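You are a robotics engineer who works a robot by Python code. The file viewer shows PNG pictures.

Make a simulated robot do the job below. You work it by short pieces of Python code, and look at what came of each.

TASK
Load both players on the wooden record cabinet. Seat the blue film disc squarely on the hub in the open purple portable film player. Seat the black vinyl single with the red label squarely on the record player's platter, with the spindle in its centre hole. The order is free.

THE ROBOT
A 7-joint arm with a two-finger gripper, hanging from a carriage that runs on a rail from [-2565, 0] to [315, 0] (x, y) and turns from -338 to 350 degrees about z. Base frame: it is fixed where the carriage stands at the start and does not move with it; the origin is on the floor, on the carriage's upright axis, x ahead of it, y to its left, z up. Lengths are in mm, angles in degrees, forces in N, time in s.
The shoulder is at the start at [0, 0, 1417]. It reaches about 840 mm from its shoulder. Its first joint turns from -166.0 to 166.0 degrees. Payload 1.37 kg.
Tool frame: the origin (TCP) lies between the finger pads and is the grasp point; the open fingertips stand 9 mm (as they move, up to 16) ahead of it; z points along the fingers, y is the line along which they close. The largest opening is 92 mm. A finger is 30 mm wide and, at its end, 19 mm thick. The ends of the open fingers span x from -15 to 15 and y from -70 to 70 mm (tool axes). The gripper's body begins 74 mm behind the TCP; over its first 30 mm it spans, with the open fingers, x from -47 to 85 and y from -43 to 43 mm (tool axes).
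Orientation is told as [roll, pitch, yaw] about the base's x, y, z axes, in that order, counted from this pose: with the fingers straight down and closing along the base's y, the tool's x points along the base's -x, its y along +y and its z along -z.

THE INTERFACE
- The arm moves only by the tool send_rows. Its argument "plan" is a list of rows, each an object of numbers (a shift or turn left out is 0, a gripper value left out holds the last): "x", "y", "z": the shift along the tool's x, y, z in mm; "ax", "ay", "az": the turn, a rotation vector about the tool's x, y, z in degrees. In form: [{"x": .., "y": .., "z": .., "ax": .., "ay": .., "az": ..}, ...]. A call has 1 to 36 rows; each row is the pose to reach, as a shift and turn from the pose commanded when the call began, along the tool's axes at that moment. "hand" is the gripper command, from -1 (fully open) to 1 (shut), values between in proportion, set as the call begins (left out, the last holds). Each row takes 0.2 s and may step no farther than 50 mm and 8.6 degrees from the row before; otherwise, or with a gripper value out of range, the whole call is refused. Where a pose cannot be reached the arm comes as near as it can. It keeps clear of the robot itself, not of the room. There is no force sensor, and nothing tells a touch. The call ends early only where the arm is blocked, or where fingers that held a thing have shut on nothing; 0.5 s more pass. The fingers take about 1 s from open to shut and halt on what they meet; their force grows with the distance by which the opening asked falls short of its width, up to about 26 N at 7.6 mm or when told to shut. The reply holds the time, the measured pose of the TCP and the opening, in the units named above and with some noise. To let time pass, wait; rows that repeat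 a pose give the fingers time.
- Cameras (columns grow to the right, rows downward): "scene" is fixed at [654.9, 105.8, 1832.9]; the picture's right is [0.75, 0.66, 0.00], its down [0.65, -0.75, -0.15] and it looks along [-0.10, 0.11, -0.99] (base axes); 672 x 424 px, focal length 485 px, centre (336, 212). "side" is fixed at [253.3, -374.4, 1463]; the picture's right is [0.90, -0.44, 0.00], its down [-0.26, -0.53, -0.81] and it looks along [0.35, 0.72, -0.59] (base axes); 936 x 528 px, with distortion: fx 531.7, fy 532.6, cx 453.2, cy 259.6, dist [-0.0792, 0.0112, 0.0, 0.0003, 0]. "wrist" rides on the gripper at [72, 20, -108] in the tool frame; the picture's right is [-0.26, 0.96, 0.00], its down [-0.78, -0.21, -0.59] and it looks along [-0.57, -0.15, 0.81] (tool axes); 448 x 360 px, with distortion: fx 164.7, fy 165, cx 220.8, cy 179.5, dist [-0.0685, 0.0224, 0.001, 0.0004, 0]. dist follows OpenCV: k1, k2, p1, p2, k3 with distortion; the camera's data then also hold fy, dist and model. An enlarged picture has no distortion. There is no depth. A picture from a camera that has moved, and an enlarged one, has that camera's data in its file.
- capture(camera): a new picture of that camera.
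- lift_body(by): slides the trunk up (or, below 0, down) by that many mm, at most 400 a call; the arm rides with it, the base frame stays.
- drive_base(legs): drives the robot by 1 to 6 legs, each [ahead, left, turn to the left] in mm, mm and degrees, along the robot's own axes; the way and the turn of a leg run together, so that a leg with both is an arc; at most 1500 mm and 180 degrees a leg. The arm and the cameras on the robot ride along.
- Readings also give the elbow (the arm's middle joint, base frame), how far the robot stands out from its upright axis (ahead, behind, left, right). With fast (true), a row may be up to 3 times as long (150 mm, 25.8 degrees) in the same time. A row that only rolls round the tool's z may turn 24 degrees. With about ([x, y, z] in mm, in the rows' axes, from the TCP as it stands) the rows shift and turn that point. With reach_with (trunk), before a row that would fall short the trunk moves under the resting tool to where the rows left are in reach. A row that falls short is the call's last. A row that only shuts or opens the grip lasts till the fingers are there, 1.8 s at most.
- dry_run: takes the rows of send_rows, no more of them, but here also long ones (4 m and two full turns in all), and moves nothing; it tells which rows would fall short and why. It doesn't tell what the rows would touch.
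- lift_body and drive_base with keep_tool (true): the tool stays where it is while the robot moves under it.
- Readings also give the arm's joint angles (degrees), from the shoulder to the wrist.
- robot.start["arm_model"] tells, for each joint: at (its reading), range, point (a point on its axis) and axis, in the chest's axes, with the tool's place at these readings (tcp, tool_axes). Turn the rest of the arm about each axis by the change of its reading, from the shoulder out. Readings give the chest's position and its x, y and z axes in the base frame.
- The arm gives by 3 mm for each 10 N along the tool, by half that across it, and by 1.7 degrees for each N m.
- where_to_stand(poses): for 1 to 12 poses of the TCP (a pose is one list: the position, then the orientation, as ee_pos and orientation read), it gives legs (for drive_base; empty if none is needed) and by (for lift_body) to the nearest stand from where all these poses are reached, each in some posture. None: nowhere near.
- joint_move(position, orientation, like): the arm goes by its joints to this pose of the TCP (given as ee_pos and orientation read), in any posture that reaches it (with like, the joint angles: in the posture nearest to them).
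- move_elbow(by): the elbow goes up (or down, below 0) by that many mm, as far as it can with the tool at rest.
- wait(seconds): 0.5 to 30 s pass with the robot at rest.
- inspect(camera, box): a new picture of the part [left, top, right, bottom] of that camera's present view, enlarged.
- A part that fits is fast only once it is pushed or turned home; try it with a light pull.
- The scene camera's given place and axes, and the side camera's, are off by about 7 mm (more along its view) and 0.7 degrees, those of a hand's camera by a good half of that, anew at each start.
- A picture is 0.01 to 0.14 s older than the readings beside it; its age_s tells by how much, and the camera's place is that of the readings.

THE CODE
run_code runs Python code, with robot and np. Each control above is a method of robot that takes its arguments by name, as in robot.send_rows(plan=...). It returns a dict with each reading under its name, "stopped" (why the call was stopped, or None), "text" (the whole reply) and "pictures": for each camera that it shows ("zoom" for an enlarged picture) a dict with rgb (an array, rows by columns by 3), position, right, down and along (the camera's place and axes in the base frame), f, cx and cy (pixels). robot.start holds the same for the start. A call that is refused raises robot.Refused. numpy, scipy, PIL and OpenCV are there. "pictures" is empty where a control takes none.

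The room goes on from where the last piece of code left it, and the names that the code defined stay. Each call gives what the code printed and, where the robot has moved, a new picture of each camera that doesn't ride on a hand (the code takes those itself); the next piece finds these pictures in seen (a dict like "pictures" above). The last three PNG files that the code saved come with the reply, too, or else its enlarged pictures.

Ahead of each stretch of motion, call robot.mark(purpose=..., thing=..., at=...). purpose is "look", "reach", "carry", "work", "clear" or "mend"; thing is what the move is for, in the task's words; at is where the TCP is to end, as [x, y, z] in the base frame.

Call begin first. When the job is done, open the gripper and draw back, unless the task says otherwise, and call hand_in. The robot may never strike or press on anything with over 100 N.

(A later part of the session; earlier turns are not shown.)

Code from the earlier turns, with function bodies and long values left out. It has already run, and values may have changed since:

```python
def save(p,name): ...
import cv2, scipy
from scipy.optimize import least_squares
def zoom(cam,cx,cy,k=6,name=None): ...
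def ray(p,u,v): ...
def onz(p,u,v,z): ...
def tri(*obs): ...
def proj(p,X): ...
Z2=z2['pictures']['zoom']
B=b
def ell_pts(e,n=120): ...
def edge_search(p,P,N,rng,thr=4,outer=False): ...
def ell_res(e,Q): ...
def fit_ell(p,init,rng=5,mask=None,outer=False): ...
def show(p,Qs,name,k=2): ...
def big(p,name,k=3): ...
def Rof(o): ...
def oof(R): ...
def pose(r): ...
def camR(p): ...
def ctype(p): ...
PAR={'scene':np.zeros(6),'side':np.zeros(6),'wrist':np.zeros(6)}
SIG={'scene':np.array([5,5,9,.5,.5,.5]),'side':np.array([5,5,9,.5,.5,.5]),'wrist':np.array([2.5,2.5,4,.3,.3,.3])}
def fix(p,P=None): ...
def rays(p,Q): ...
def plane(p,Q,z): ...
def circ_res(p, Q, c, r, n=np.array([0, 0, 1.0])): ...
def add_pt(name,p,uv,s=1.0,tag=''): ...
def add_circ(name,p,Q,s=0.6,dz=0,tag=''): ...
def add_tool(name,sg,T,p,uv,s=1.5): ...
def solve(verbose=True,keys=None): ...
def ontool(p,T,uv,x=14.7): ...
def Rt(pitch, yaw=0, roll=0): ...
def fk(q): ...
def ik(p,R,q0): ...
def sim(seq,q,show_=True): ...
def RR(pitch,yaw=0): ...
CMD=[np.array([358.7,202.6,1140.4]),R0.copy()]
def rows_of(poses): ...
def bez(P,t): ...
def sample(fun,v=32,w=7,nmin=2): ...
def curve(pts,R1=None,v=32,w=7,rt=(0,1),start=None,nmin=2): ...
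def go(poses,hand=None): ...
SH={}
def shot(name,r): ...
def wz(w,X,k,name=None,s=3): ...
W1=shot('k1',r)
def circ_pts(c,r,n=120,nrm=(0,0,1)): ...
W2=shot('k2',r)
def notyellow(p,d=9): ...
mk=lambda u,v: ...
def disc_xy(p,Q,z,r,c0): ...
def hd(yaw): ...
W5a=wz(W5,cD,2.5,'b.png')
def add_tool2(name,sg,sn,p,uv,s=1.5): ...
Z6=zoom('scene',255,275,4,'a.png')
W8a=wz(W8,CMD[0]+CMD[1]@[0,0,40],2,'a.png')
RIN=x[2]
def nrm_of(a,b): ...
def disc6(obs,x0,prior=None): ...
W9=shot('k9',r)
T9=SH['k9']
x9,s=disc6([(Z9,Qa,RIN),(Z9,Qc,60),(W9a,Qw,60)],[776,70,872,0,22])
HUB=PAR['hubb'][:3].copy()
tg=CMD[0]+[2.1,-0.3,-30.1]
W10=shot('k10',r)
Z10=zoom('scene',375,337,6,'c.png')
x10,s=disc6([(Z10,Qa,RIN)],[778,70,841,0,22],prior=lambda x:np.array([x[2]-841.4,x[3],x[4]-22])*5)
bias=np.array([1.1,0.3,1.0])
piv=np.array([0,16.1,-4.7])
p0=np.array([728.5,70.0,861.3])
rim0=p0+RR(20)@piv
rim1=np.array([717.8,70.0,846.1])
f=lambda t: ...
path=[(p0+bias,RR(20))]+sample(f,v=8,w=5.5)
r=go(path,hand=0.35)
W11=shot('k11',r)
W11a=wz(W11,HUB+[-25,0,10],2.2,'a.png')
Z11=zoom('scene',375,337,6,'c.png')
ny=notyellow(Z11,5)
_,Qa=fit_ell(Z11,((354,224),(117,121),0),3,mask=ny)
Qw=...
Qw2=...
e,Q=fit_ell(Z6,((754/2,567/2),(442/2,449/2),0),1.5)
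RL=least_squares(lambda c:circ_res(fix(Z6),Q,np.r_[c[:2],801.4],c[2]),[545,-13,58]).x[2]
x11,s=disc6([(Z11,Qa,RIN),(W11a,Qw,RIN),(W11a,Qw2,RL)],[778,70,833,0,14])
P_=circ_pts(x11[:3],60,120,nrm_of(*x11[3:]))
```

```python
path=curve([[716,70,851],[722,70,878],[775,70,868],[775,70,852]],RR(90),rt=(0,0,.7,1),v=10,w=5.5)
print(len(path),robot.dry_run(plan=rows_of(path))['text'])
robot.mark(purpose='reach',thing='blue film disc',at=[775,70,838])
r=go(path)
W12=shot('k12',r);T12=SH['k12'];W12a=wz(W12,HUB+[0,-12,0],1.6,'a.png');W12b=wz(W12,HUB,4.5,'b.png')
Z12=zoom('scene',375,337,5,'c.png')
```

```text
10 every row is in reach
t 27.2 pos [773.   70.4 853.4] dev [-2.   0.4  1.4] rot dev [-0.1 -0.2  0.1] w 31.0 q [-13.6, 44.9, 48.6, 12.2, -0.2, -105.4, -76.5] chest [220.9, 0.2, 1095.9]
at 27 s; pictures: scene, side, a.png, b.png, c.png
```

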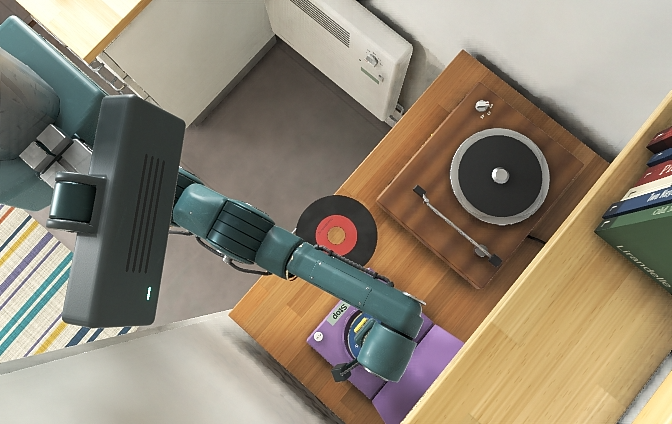

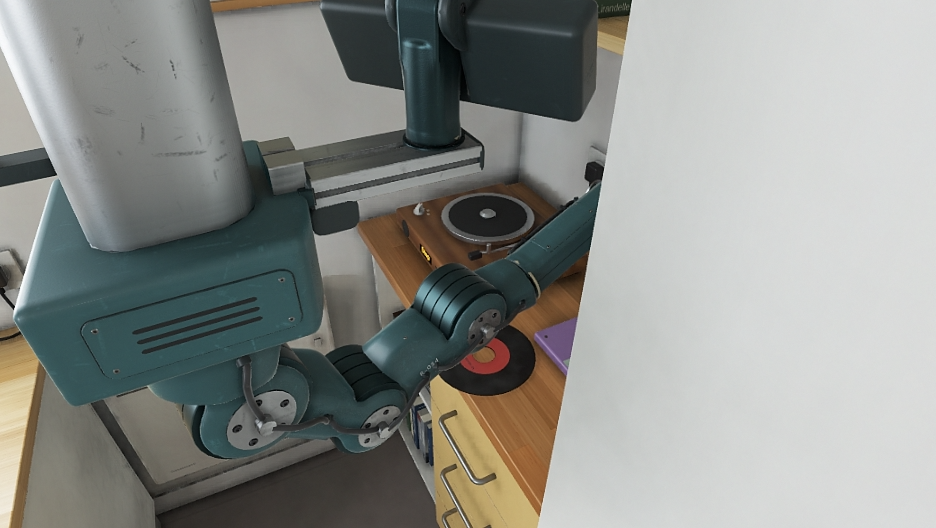

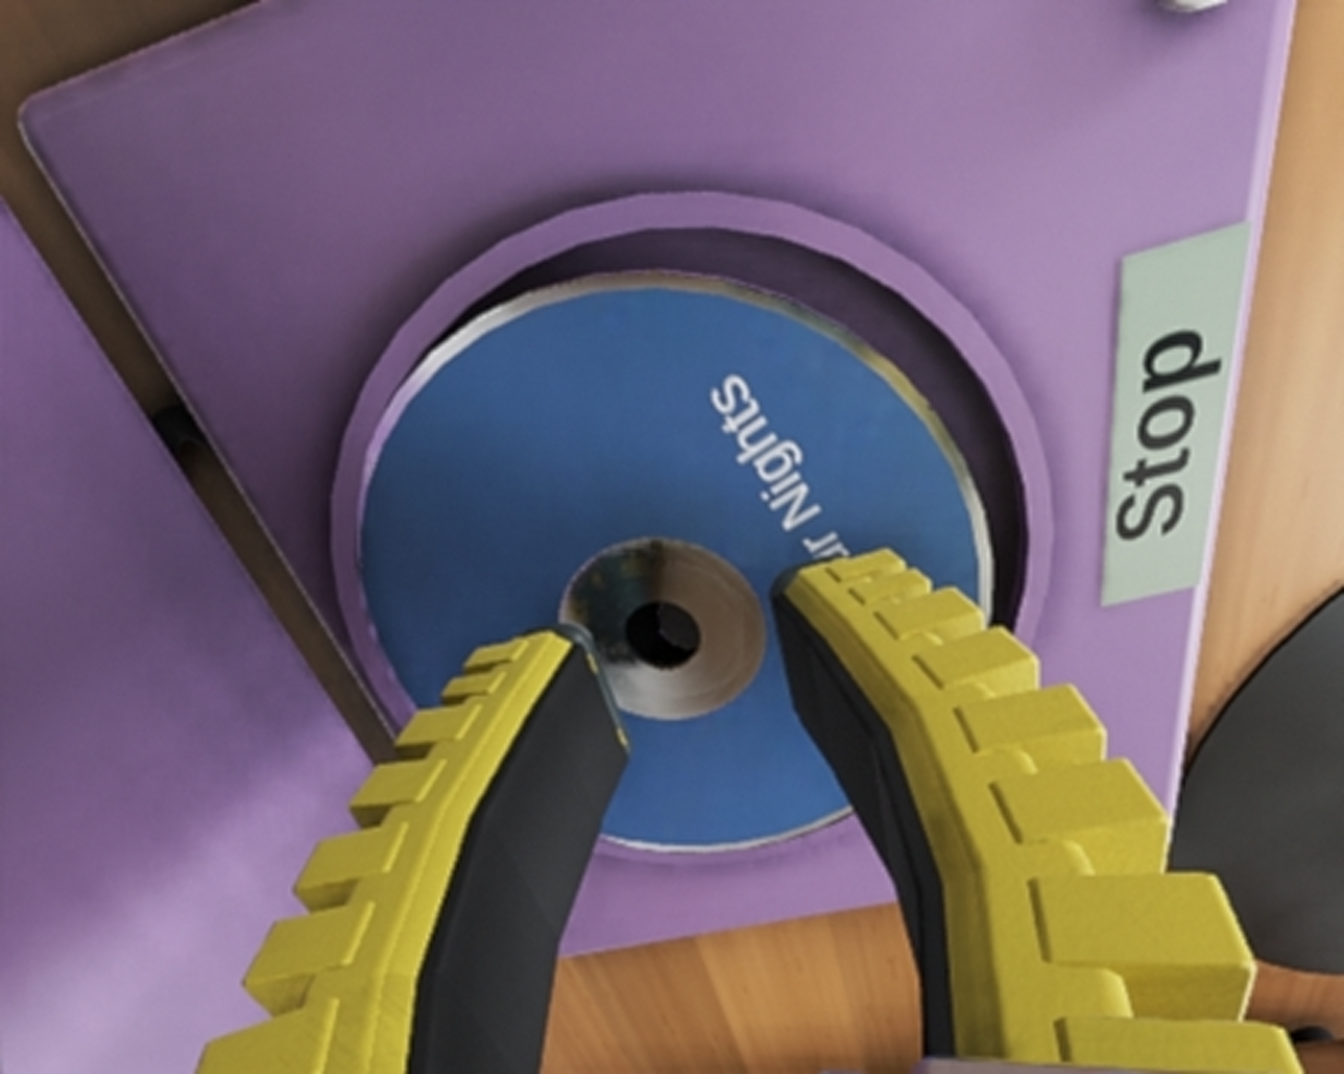

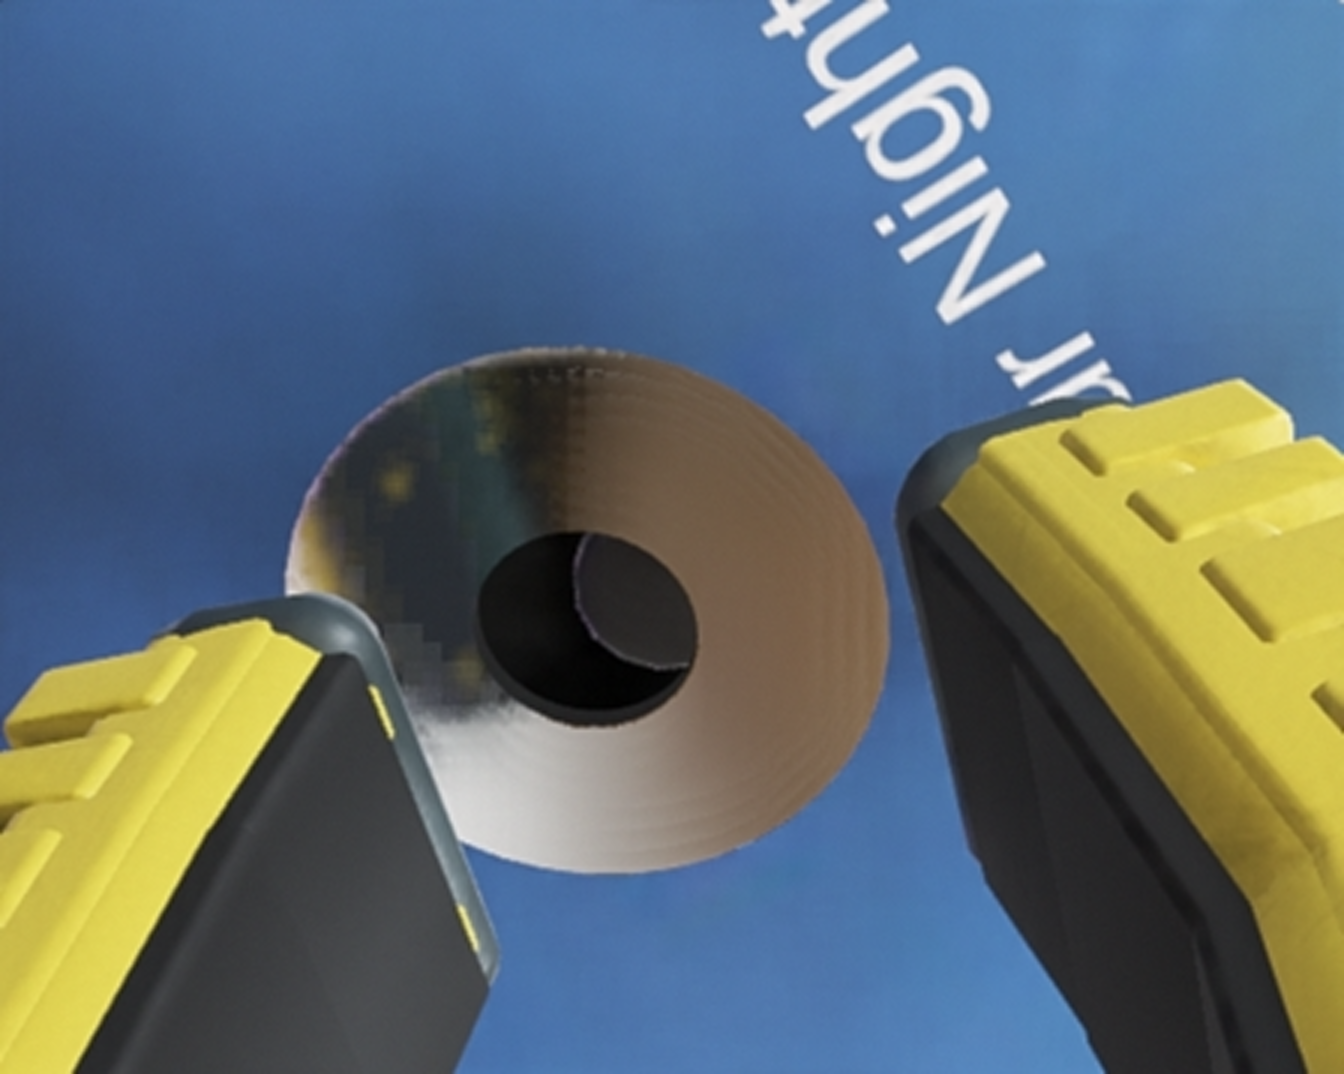

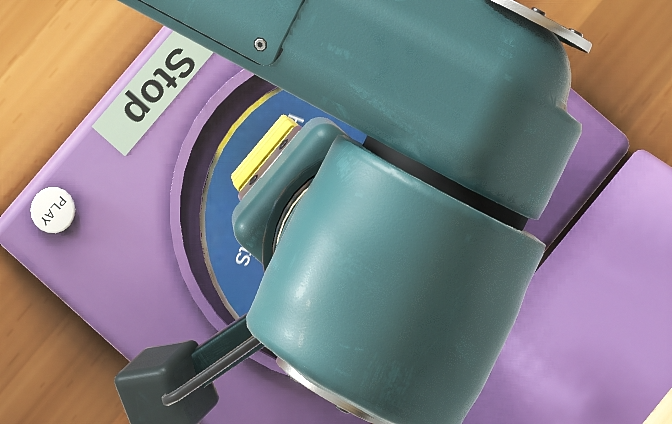

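```python
SIG['k12']=np.array([1,1,1,.15,.15,.15])
add_pt('st2',W12a,(1123/3,257/3),1);add_pt('st1',W12a,(1250/3,221/3),1);add_pt('st3',W12a,(1102/3,606/3),1)
add_circ('ringi',W12a,np.array([(690,227),(800,246),(900,300),(985,400),(1025,520),(1020,600),(550,258),(475,303)])/3,1.)
solve(keys=['k12','hubb','ringi','ringb'])
HUB=PAR['hubb'][:3].copy()
_,Qw=fit_ell(W12b,np.array([(287,560),(380,405),(570,347),(790,425),(889,620),(810,810),(620,874),(470,843)])/3,2,mask=lambda u,v:not(u<160 and v>192))
_,Qh=fit_ell(W12b,np.array([(475,615),(510,550),(585,531),(665,565),(698,635),(660,708),(590,727),(510,690)])/3,1.5)
_,Qw2=fit_ell(W12a,np.array([(363,530),(400,420),(520,315),(660,287),(850,355),(950,470),(977,570),(690,846),(800,825)])/3,2,mask=lambda u,v:v<185 or (v>265 and 203<u<280))
x12,s=disc6([(W12b,Qw,RIN),(W12a,Qw2,RL)],[781,71,824,0,4]);print(x12,s)
print('hole r',least_squares(lambda r_:circ_res(fix(W12b),Qh,x12[:3],r_[0],nrm_of(*x12[3:])),[7.5]).x)
Qhub=np.array([(583,538),(574,580),(588,630),(630,660),(685,666)])/3
for z in (822,823): print('hub top',least_squares(lambda c:circ_res(fix(W12b),Qhub,np.r_[c[:2],z],c[2]),[774.5,70,6.5]).x)
print('true tcp',T12[0]+camR(W12)@PAR['k12'][:3],'cmd',CMD[0])
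```

```text
k12 [ 0.47 -0.63  0.3   0.04  0.03 -0.05] +- [0.61 0.63 0.67 0.14 0.14 0.14]
hubb [774.58  69.94 818.88  16.96] +- [0.49 0.52 0.63 0.07]
ringi [774.33  70.   822.46  62.48] +- [0.5  0.53 0.59 0.14]
ringb [774.6   69.99 817.77  66.81] +- [0.53 0.56 0.66 0.24]
big: {'ringi:wristk9': 3.3}
[780.08  70.77 825.63  -1.08   5.57] 0.2239215284961424
hole r [7.45]
hub top [774.25  70.45   6.49]
hub top [774.12  69.95   6.44]
true tcp [772.47  70.2  852.78] cmd [775.  70. 852.]
at 27 s; pictures: none, as the robot has not moved
```

```python
robot.mark(purpose='work',thing='blue film disc',at=[774,70,838])
a_=np.array([782.5,70.6,837.0]);b_=a_+[-7.5,-1.0,0]
path=curve([[782.5,70.6,848],a_],v=7)+curve([b_],start=(a_,CMD[1]),v=1.8)
r=go(path,hand=0.7)
W13=shot('k13',r);T13=SH['k13'];W13a=wz(W13,HUB+[0,-12,0],1.5,'a.png');W13b=wz(W13,HUB,4.5,'b.png')
Z13=zoom('scene',375,337,5,'c.png')
```

```text
t 29.7 pos [777.9  70.4 839.5] dev [2.9 0.8 2.5] rot dev [ 0.  -0.8  0.1] w 15.1 q [-13.5, 44.0, 47.7, 12.6, -0.2, -103.6, -76.6] chest [220.8, -0.1, 1095.9]
at 30 s; pictures: scene, side, a.png, b.png, c.png
```

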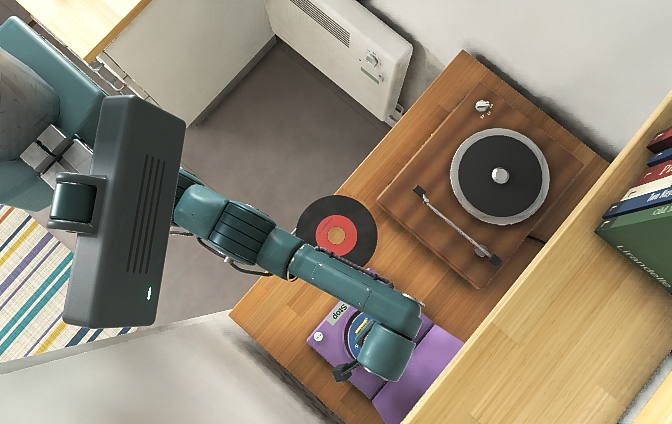

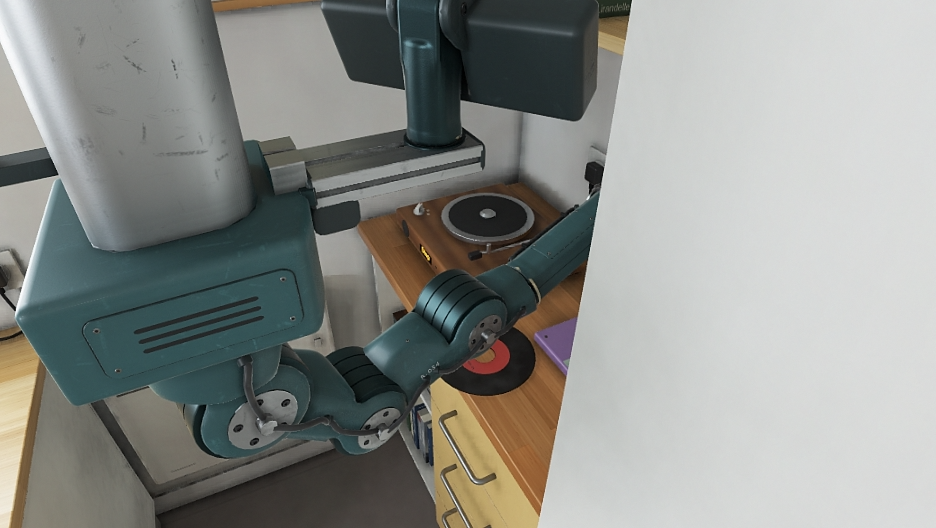

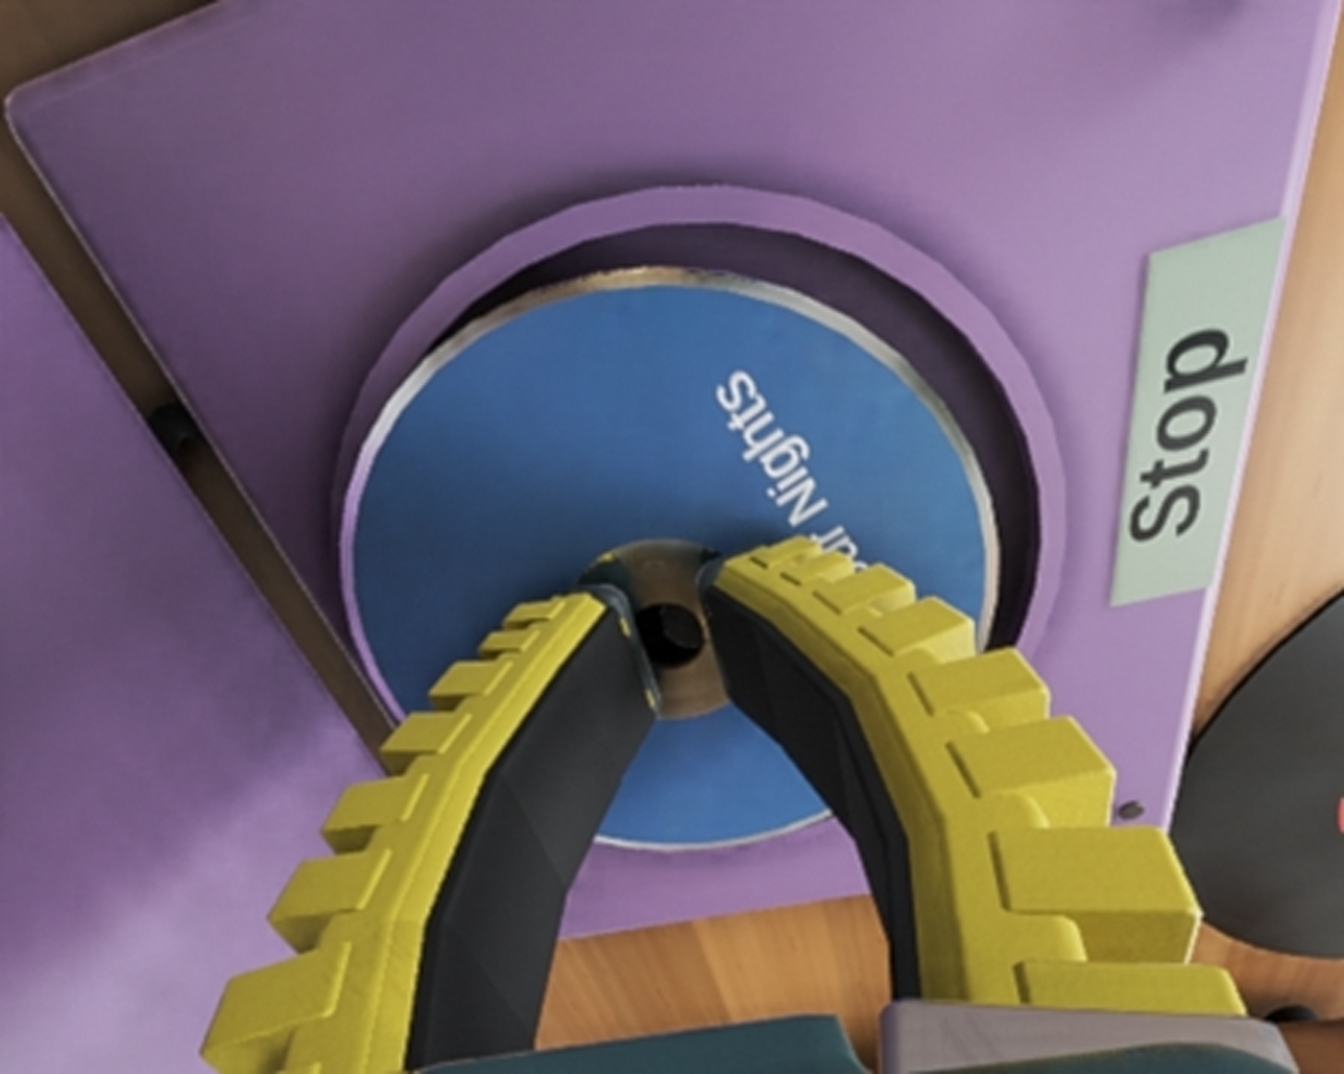

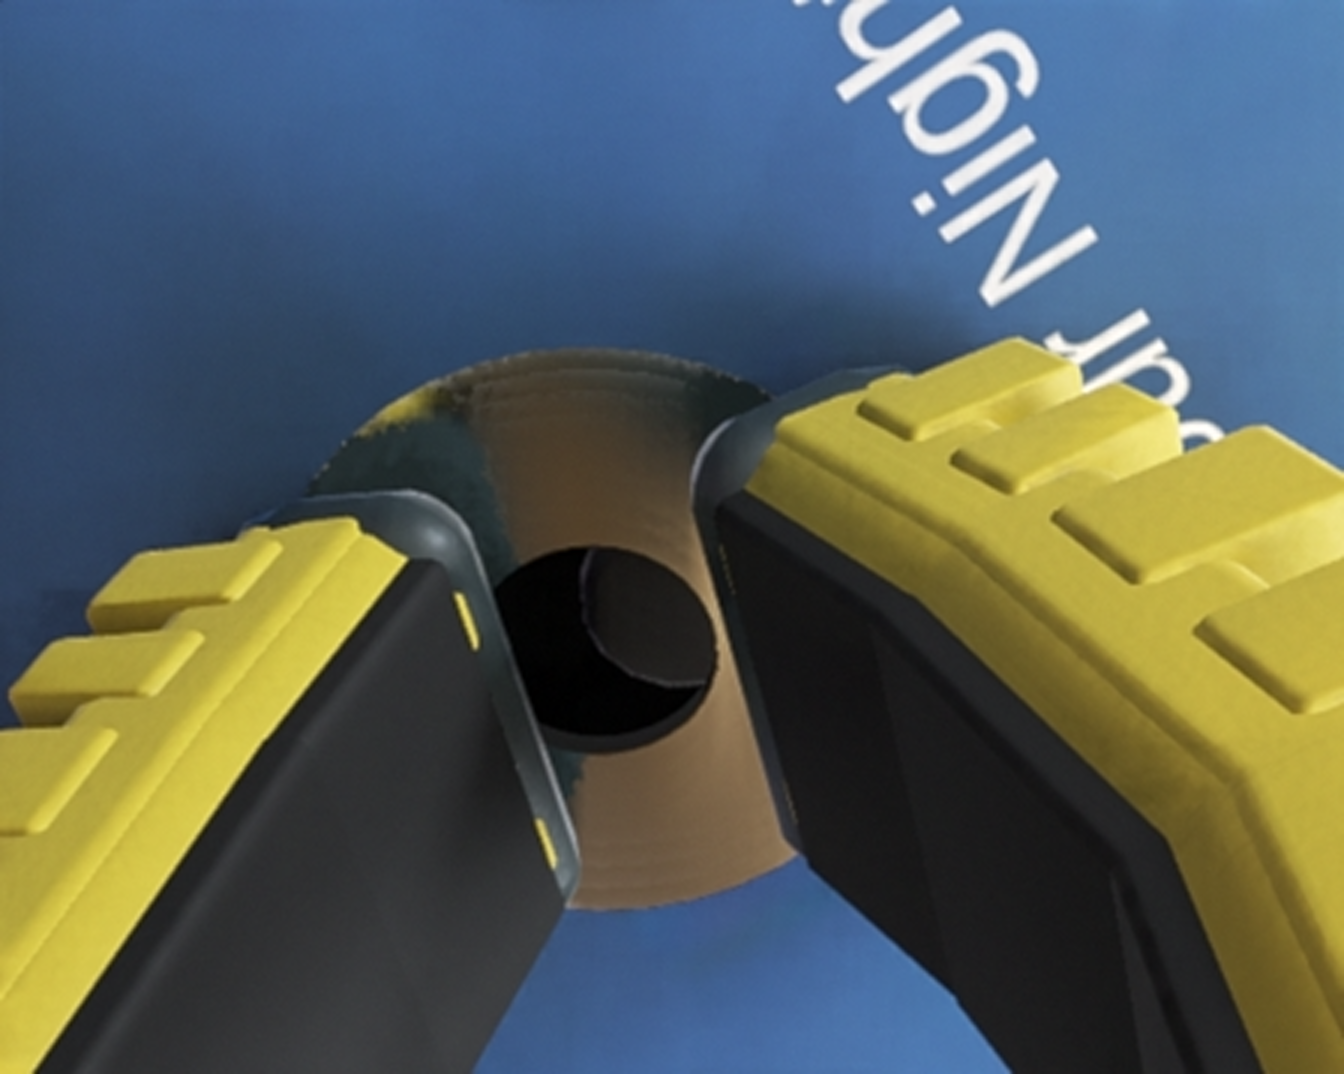

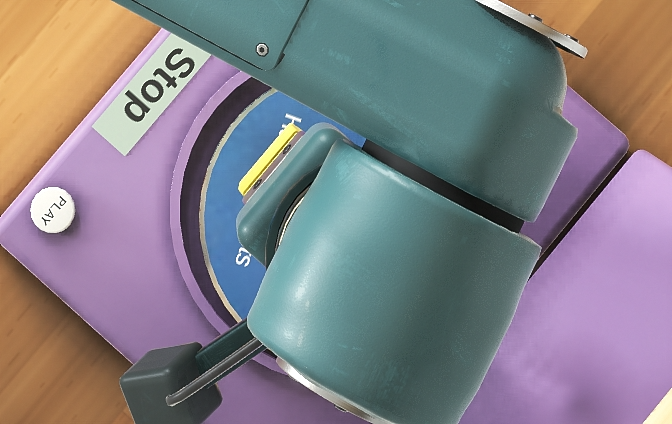

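```python
def ringpose(sn,p,guess=3):
    SIG[sn]=np.array([1,1,1,.15,.15,.15])
    c=PAR['ringi'];t=np.radians(np.linspace(185,285,40));X=c[:3]+c[3]*np.c_[np.cos(t),np.sin(t),0*t]
    P=proj(fix(p),X);N=proj(fix(p),X+np.c_[np.cos(t),np.sin(t),0*t])-P;N/=np.linalg.norm(N,axis=1)[:,None]
    add_circ('ringi',p,edge_search(p,P,N,guess),1.)
SIG['k13']=np.array([1,1,1,.15,.15,.15])
add_pt('st2',W13a,(1150/3,253/3),1);add_pt('st1',W13a,(1284/3,216/3),1);add_pt('st3',W13a,(1111/3,607/3),1);add_pt('led',W13a,(1131/3,810/3),1)
ringpose('k13',W13a)
solve(keys=['k13'])
_,Qh=fit_ell(W13b,np.array([(500,585),(545,553),(600,546),(680,575),(717,650),(680,727),(600,754),(550,748)])/3,1.5,mask=lambda u,v:u>168+(v-195)*.3)
_,Qw2=fit_ell(W13a,np.array([(355,540),(395,425),(520,315),(670,284),(860,352),(960,480),(984,570),(690,843),(800,823),(385,670)])/3,2,mask=lambda u,v:v<208 or (v>265 and 203<u<272))
x13,s=disc6([(W13b,Qh,7.45),(W13a,Qw2,RL)],[781,71,824,0,1]);print(x13,s)
Qhub=np.array([(589,552),(581,595),(597,642),(645,676),(703,686)])/3
print('hub top',least_squares(lambda c:circ_res(fix(W13b),Qhub,np.r_[c[:2],823],6.45),[774.5,70]).x)
print('true tcp',T13[0]+camR(W13)@PAR['k13'][:3],'cmd',CMD[0])
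```

```text
k13 [-0.71 -0.57 -1.01  0.06  0.01 -0.02] +- [0.6  0.59 0.71 0.14 0.14 0.14]
big: {'ringi:wristk9': 3.3}
[780.15  71.16 825.82  -0.57   0.86] 0.13003222077402768
hub top [774.19  70.13]
true tcp [778.31  69.19 839.98] cmd [775.   69.6 837. ]
at 30 s; pictures: none, as the robot has not moved
```

```python
r=go(curve([CMD[0]+[-1,-0.5,1.0],CMD[0]+[-4.0,-0.8,1.0]],v=1.1))
W14=shot('k14',r);T14=SH['k14'];W14a=wz(W14,HUB+[0,-12,0],1.5,'a.png');W14b=wz(W14,HUB,4.5,'b.png')
Z14=zoom('scene',375,337,5,'c.png')
```

```text
t 31.0 pos [771.9  69.6 839.4] dev [0.9 0.8 1.4] rot dev [-0.1 -0.7  0.1] w 15.1 q [-13.5, 42.1, 49.8, 13.3, -0.2, -104.5, -76.6] chest [220.5, -0.2, 1095.9]
at 31 s; pictures: scene, side, a.png, b.png, c.png
```

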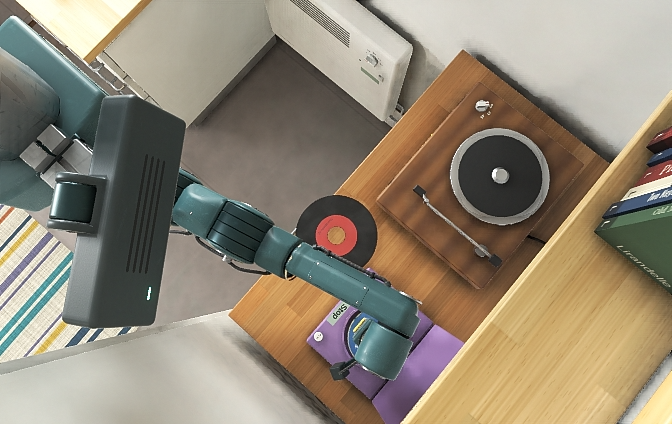

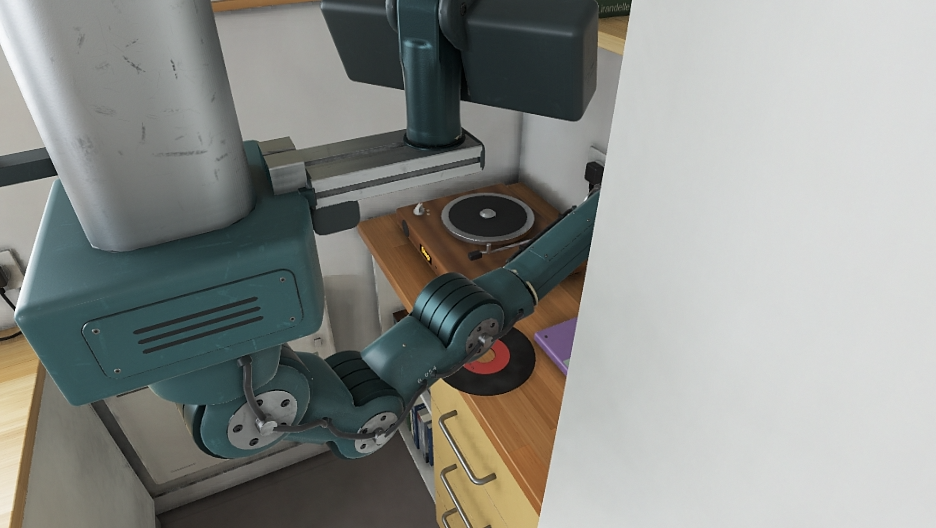

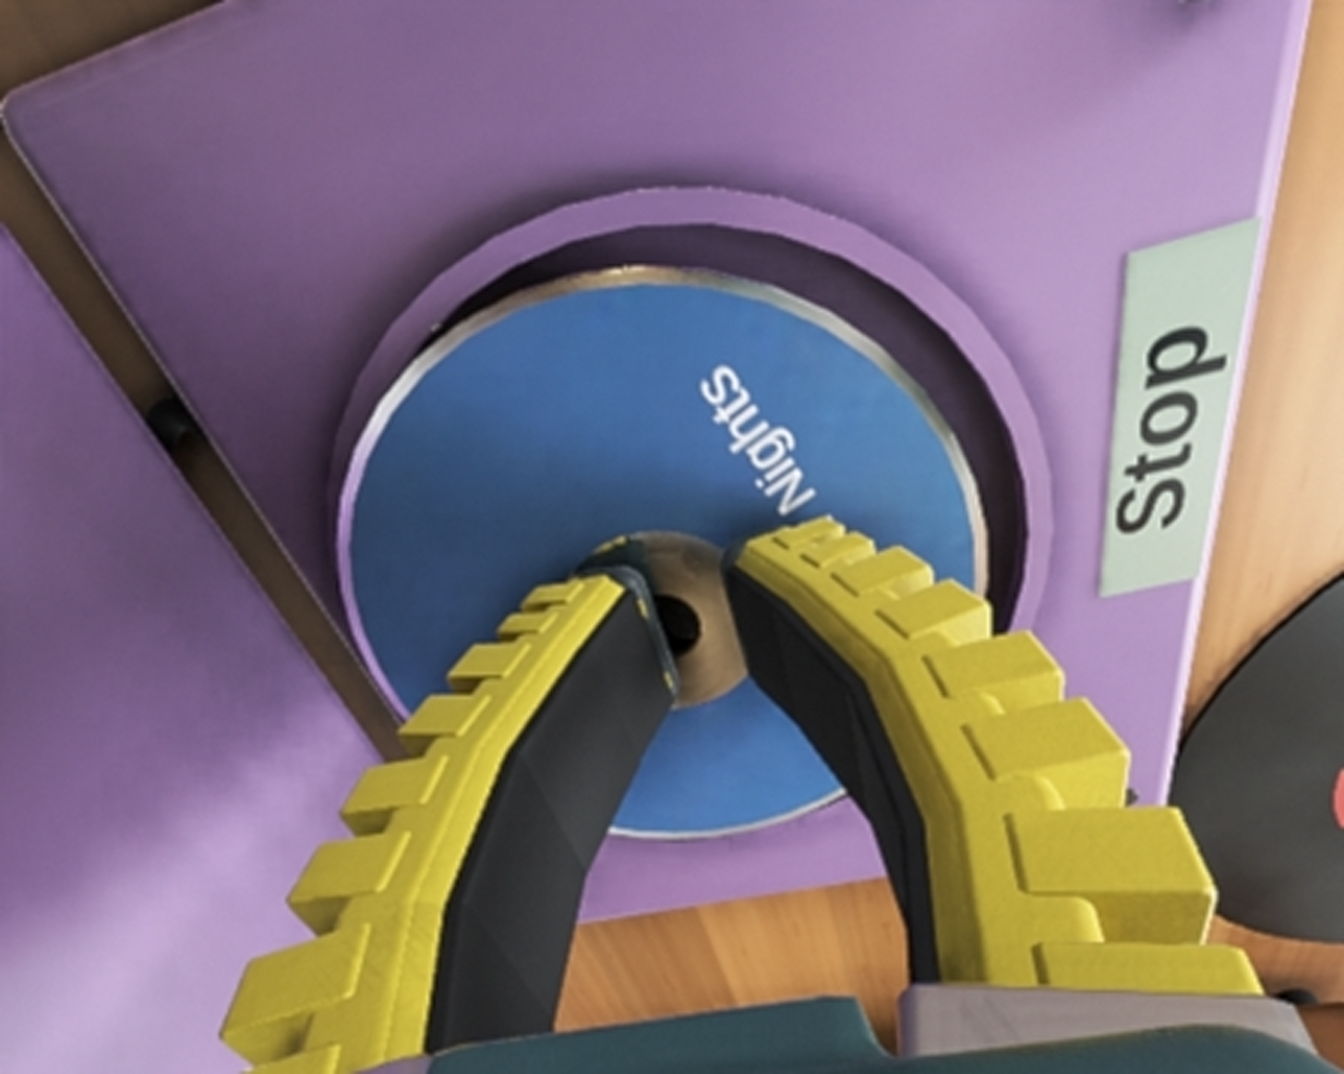

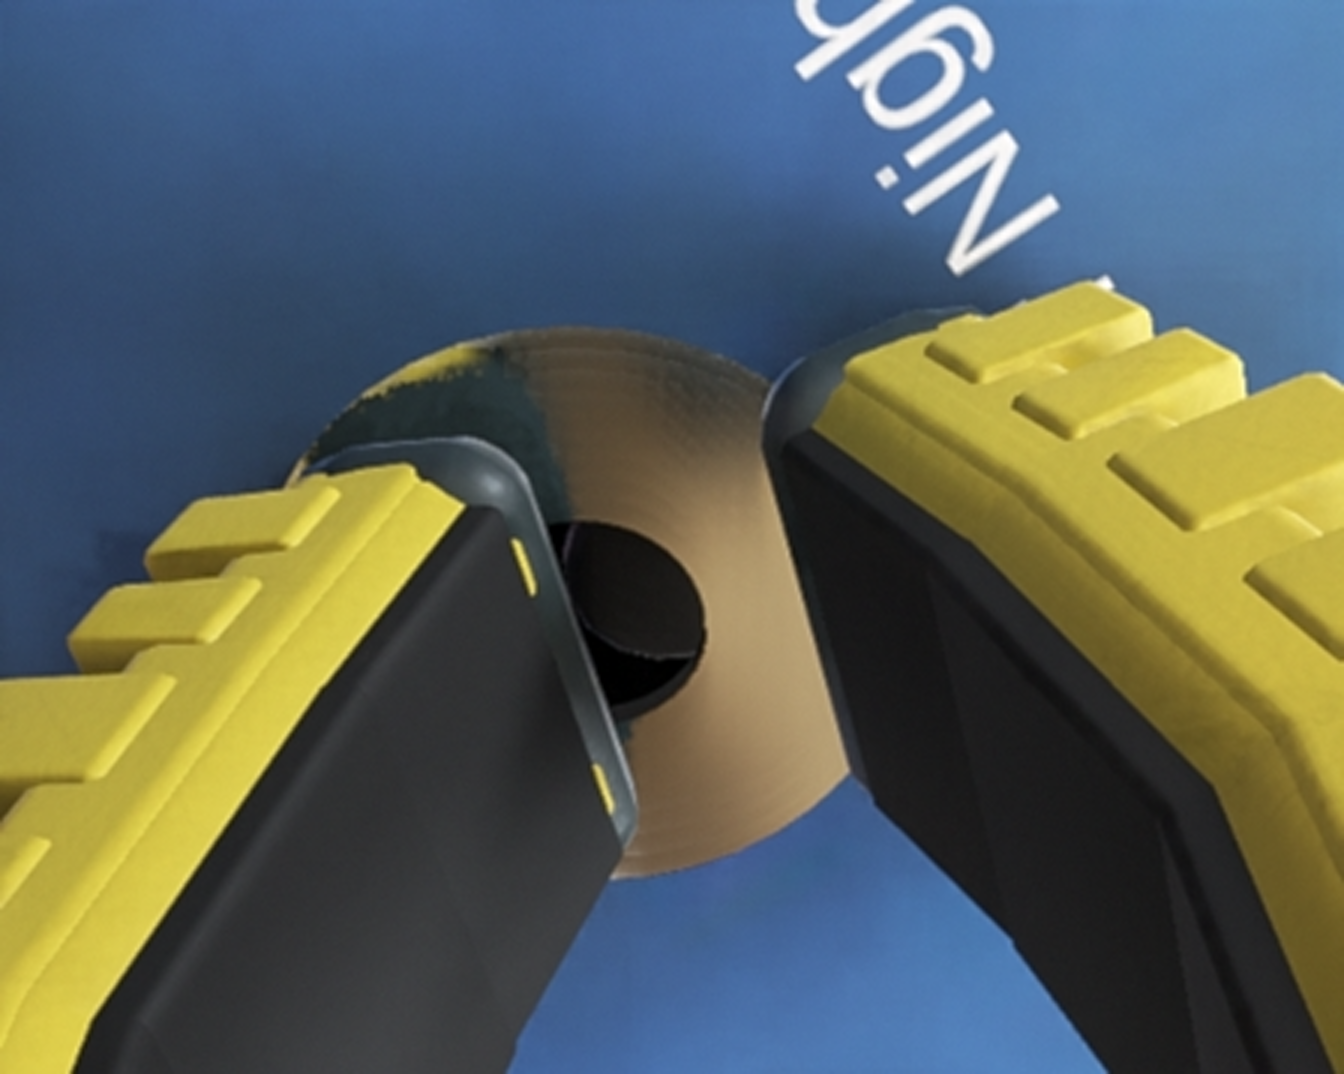

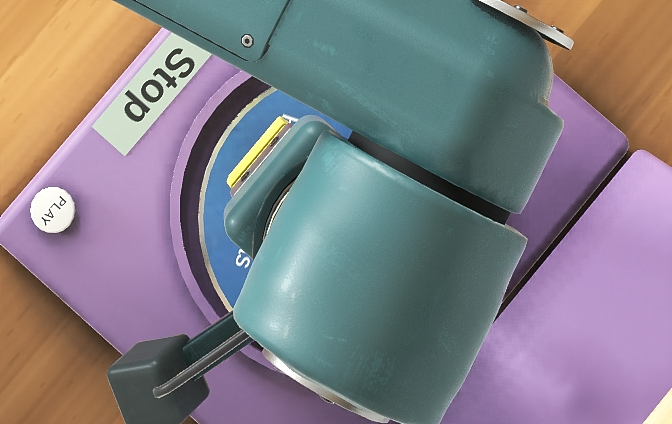

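```python
print('lid bottom R',tri((fix(Z2),303,368),(fix(B),157,253),(fix(W1),426/3,437/3),(fix(W2),130/3,759/3)))
print('lid bottom L',tri((fix(Z2),462,174),(fix(B),341,225)))
print('lid top R',tri((fix(W8a),115/3,124/3),(fix(W1),328/3,540/3),(fix(W5a),390/3,635/3)))
print('body back R',onz(fix(W14a),2/3,103/3,816))
FC=np.array([(0.6,2),(3.5,10),(8,12.5),(12.5,9.7),(19.5,10),(21.2,4.5),(23,1.6),(27.4,-5),(32.7,-16.3),(38.4,-30),(43,-45),(46,-62),(43,-74),(43,-120),(45,-223)])
for th in (90,83):
    c_,s_=np.cos(np.radians(th)),np.sin(np.radians(th))
    print(th,[(round(818+z*c_+y*s_),round(835+y*c_-z*s_)) for y,z in FC[4:]])
```

```text
lid bottom R (array([848.7 , -28.12, 826.68]), [1.2, 0.9, 1.0, 0.9])
lid bottom L (array([849.45, 169.27, 827.15]), [1.0, 1.0])
lid top R (array([888.03, -27.2 , 962.75]), [0.3, 1.5, 1.7])
body back R [846.28 -28.65 816.  ]
90 [(838, 825), (839, 830), (841, 833), (845, 840), (851, 851), (856, 865), (861, 880), (864, 897), (861, 909), (861, 955), (863, 1058)]
83 [(839, 827), (840, 833), (841, 836), (845, 843), (848, 855), (852, 869), (855, 885), (856, 902), (852, 914), (846, 959), (835, 1062)]
at 31 s; pictures: none, as the robot has not moved
```

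```python
robot.mark(purpose='mend',thing='blue film disc',at=[817,70,835])
path=curve([[771,69.5,858],[818,70.5,856],[818,70.5,833.8]],RR(84),v=12)
r=go(path,hand=1)
W15=shot('k15',r);T15=SH['k15'];W15a=wz(W15,HUB+[0,-12,0],1.5,'a.png');W15b=wz(W15,HUB+[5,0,0],4.5,'b.png')
Z15=zoom('scene',375,337,6,'c.png')
```

```text
STOPPED t: 32.1
ee_pos: [793.4, 69.6, 852.3]
orientation: [-2.8, 0.3, 90.1]
width: 0.0
joint angles: [-13.3, 48.2, 44.2, 12.1, -0.8, -101.7, -76.9]
elbow: [484.7, 61.3, 1033.8]
joints allow a turn about the tool's z of: [240.0, -90.0]
trunk travel left (down, up): [-135.0, 525.0]
robot x, y, heading: [220.5, -1.8, -0.0]
stands out: [609.0, 94.0, 171.0, 94.0]
chest position: [221.5, 0.2, 1096.0]
chest axes: [[1.0, 0.0, 0.0003], [0.0, 1.0, 0.0], [-0.0003, 0.0, 1.0]]
stopped in row 4: the held thing left the tool; the commanded pose is now the measured one
t 32.1 pos [793.4  69.6 852.3] dev [0. 0. 0.] rot dev [0. 0. 0.] w 0.0 q [-13.3, 48.2, 44.2, 12.1, -0.8, -101.7, -76.9] chest [221.5, 0.2, 1096.0]
at 32 s; pictures: scene, side, a.png, b.png, c.png
```

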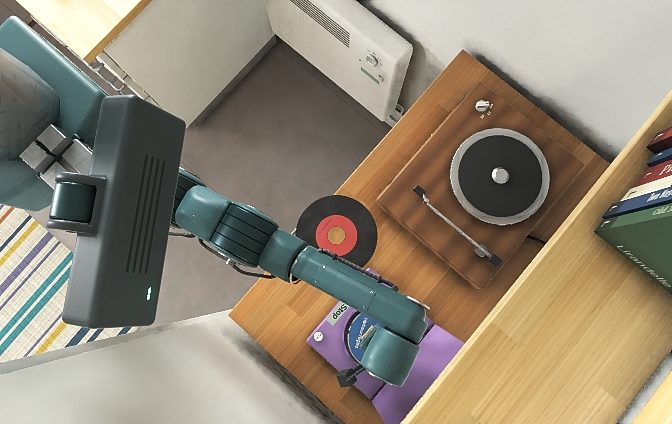

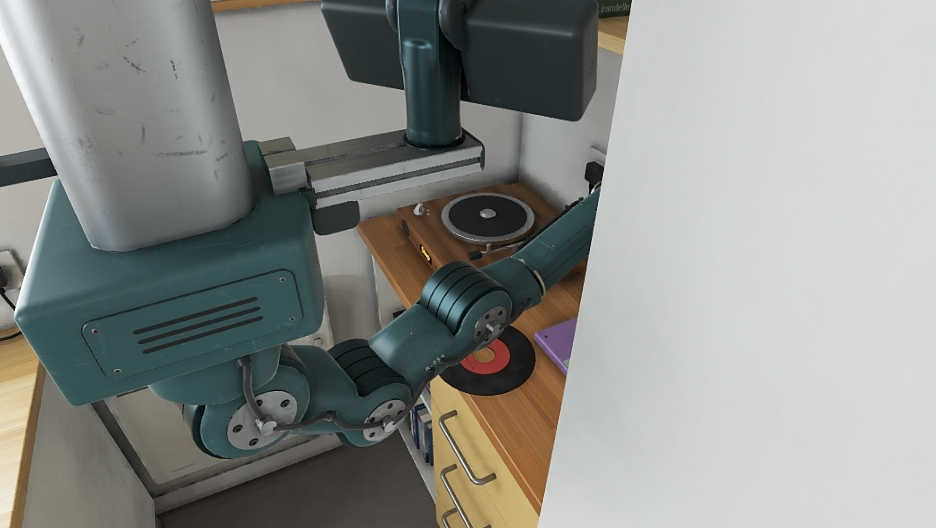

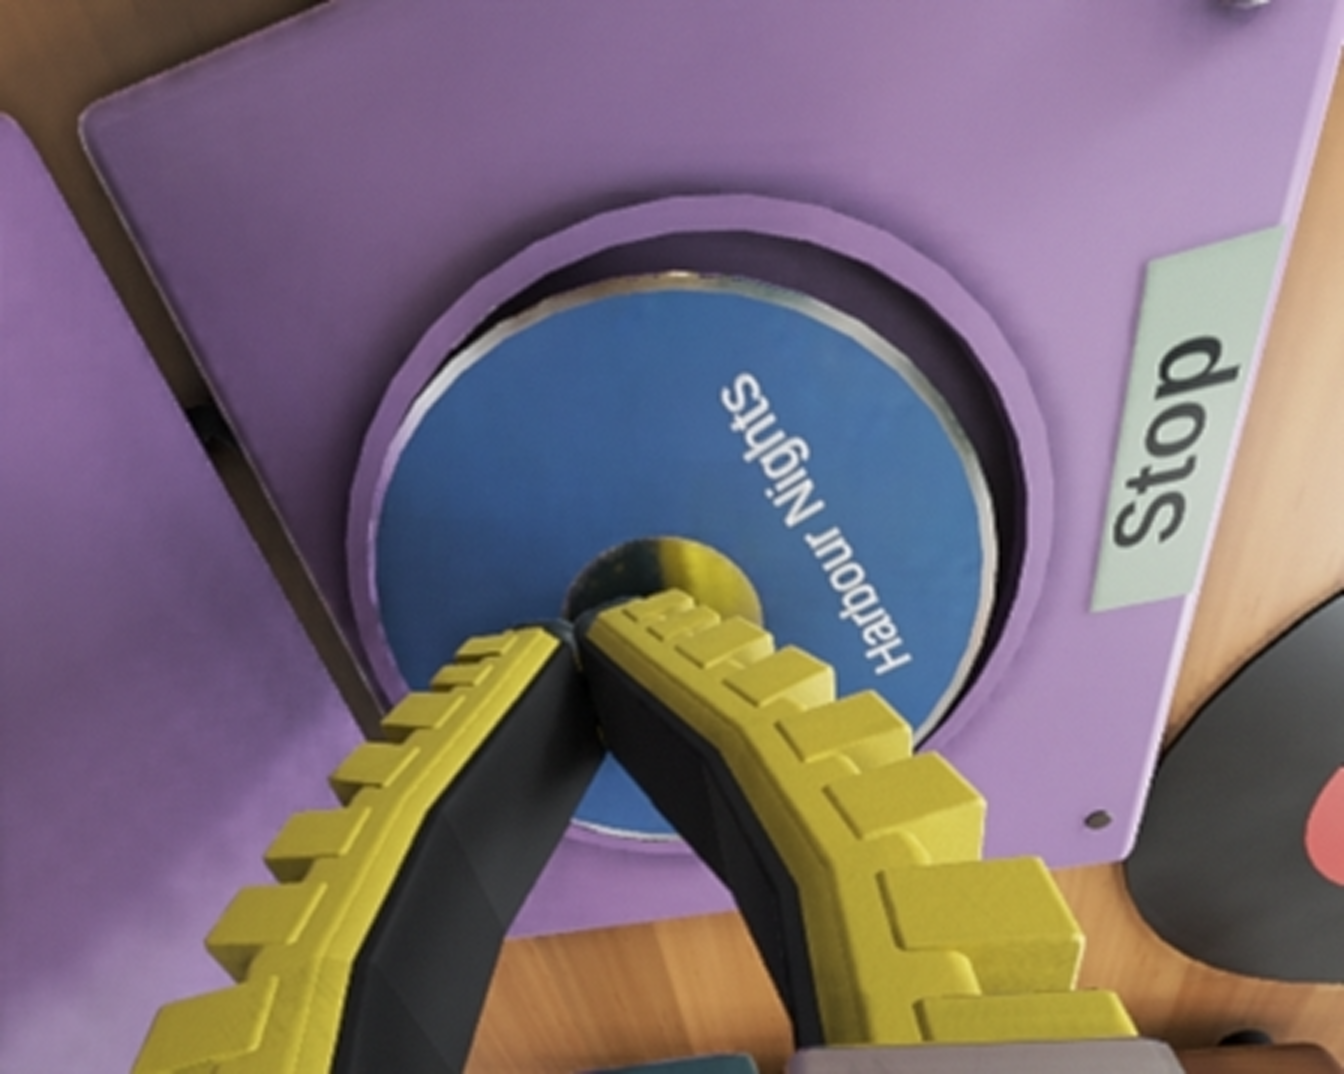

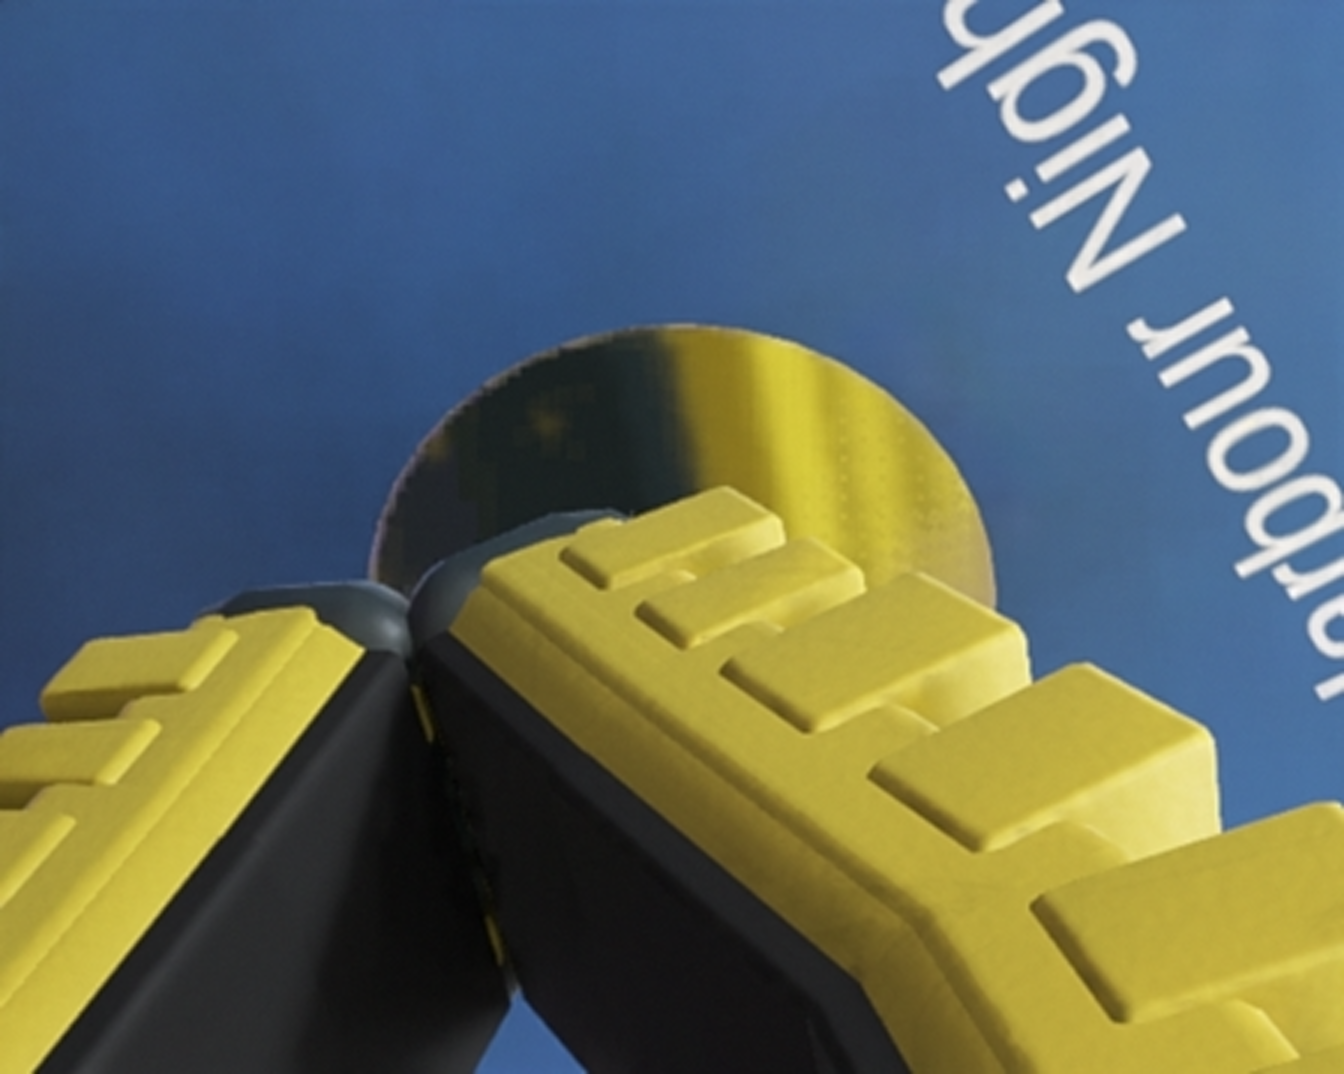

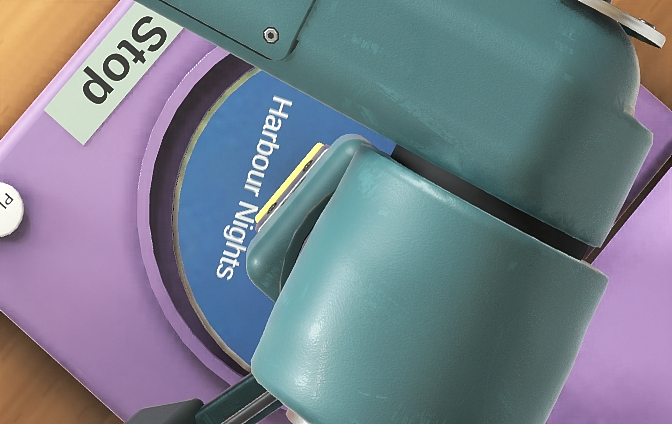

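```python
def circ_edges(p,c,r,nrm,rng,a0=0,a1=360,mask=None,n=90):
    X=circ_pts(c,r,360,nrm);X2=circ_pts(c,r+1,360,nrm);ix=np.linspace(a0,a1-1,n).astype(int)%360
    P=proj(fix(p),X[ix]);N=proj(fix(p),X2[ix])-P;N/=np.linalg.norm(N,axis=1)[:,None]
    if mask is not None:
        m=np.array([mask(q,nn) for q,nn in zip(P,N)]);P,N=P[m],N[m]
    return edge_search(p,P,N,rng)
def isblue(p):
    hsv=cv2.cvtColor(p['rgb'].astype(np.uint8),cv2.COLOR_RGB2HSV);m=(hsv[...,0]>98)&(hsv[...,0]<114)&(hsv[...,1]>95)&(hsv[...,2]>80);H,W=m.shape
    return lambda q:0<=q[0]<W and 0<=q[1]<H and m[int(q[1]),int(q[0])]
def blue_edges(p,x,r,sgn,rng=9):
    b=isblue(p);ny=notyellow(p,7);n=nrm_of(*x[3:]);P=proj(fix(p),circ_pts(x,r,120,n));N=proj(fix(p),circ_pts(x,r+sgn,120,n))-P;N/=np.linalg.norm(N,axis=1)[:,None]
    PP=[];NN=[]
    for q,nn in zip(P,N):
        s=np.arange(-rng,rng+1);v=np.array([b(q+k*nn) for k in s])
        if v[:2].all() and not v[-2:].any():
            q=q+s[np.argmin(v)]*nn
            if ny(*q): PP.append(q);NN.append(nn)
    return edge_search(p,np.array(PP),np.array(NN),2)
def fit_dvd(pics,x0,prior=None):
    obs=[(p,blue_edges(p,x0,rr,sg),rr) for p in pics for rr,sg in ((RL,1),(RIN,-1))];obs=[o for o in obs if len(o[1])>8];x=np.array(x0,float)
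    for th in (3,1.2,.8):
        x,s=disc6(obs,x,prior);obs=[(p,Q[np.abs(circ_res(fix(p),Q,x[:3],rr,nrm_of(*x[3:])))<th],rr) for p,Q,rr in obs];obs=[o for o in obs if len(o[1])>6]
    x,s=disc6(obs,x,prior);return x,round(s,2),[len(o[1]) for o in obs]
add_pt('st2',W15a,(1147/3,262/3),1);add_pt('st1',W15a,(1283/3,225/3),1);add_pt('st3',W15a,(1091/3,612/3),1);add_pt('led',W15a,(1097/3,819/3),1)
ringpose('k15',W15a);solve(keys=['k15'])
x15=fit_dvd([W15a,W15b,Z15],x12);print(x15)
CMD[0]=T15[0]+camR(W15)@PAR['k15'][:3];print(CMD[0])
r=go(curve([[817,70.5,852],[817,70.5,834.0]],RR(84),v=10))
W16=shot('k16',r);T16=SH['k16'];W16a=wz(W16,HUB+[10,-12,0],1.5,'a.png');W16b=wz(W16,HUB+[30,0,0],3.5,'b.png')
Z16=zoom('scene',375,337,6,'c.png')
```

```text
k15 [-0.29 -0.26 -0.48  0.05  0.01 -0.01] +- [0.56 0.58 0.59 0.14 0.13 0.13]
big: {'ringi:wristk9': 3.4}
(array([779.67,  71.16, 825.56,  -1.25,   5.59]), np.float64(0.18), [63, 36])
[793.54  69.05 852.54]
t 33.5 pos [813.9  72.2 836.3] dev [-3.1  1.7  2.3] rot dev [0.2 0.  0.1] w 0.0 q [-13.2, 52.4, 37.0, 11.7, -1.2, -95.3, -77.1] chest [221.0, 0.4, 1096.2]
at 34 s; pictures: scene, side, a.png, b.png, c.png
```

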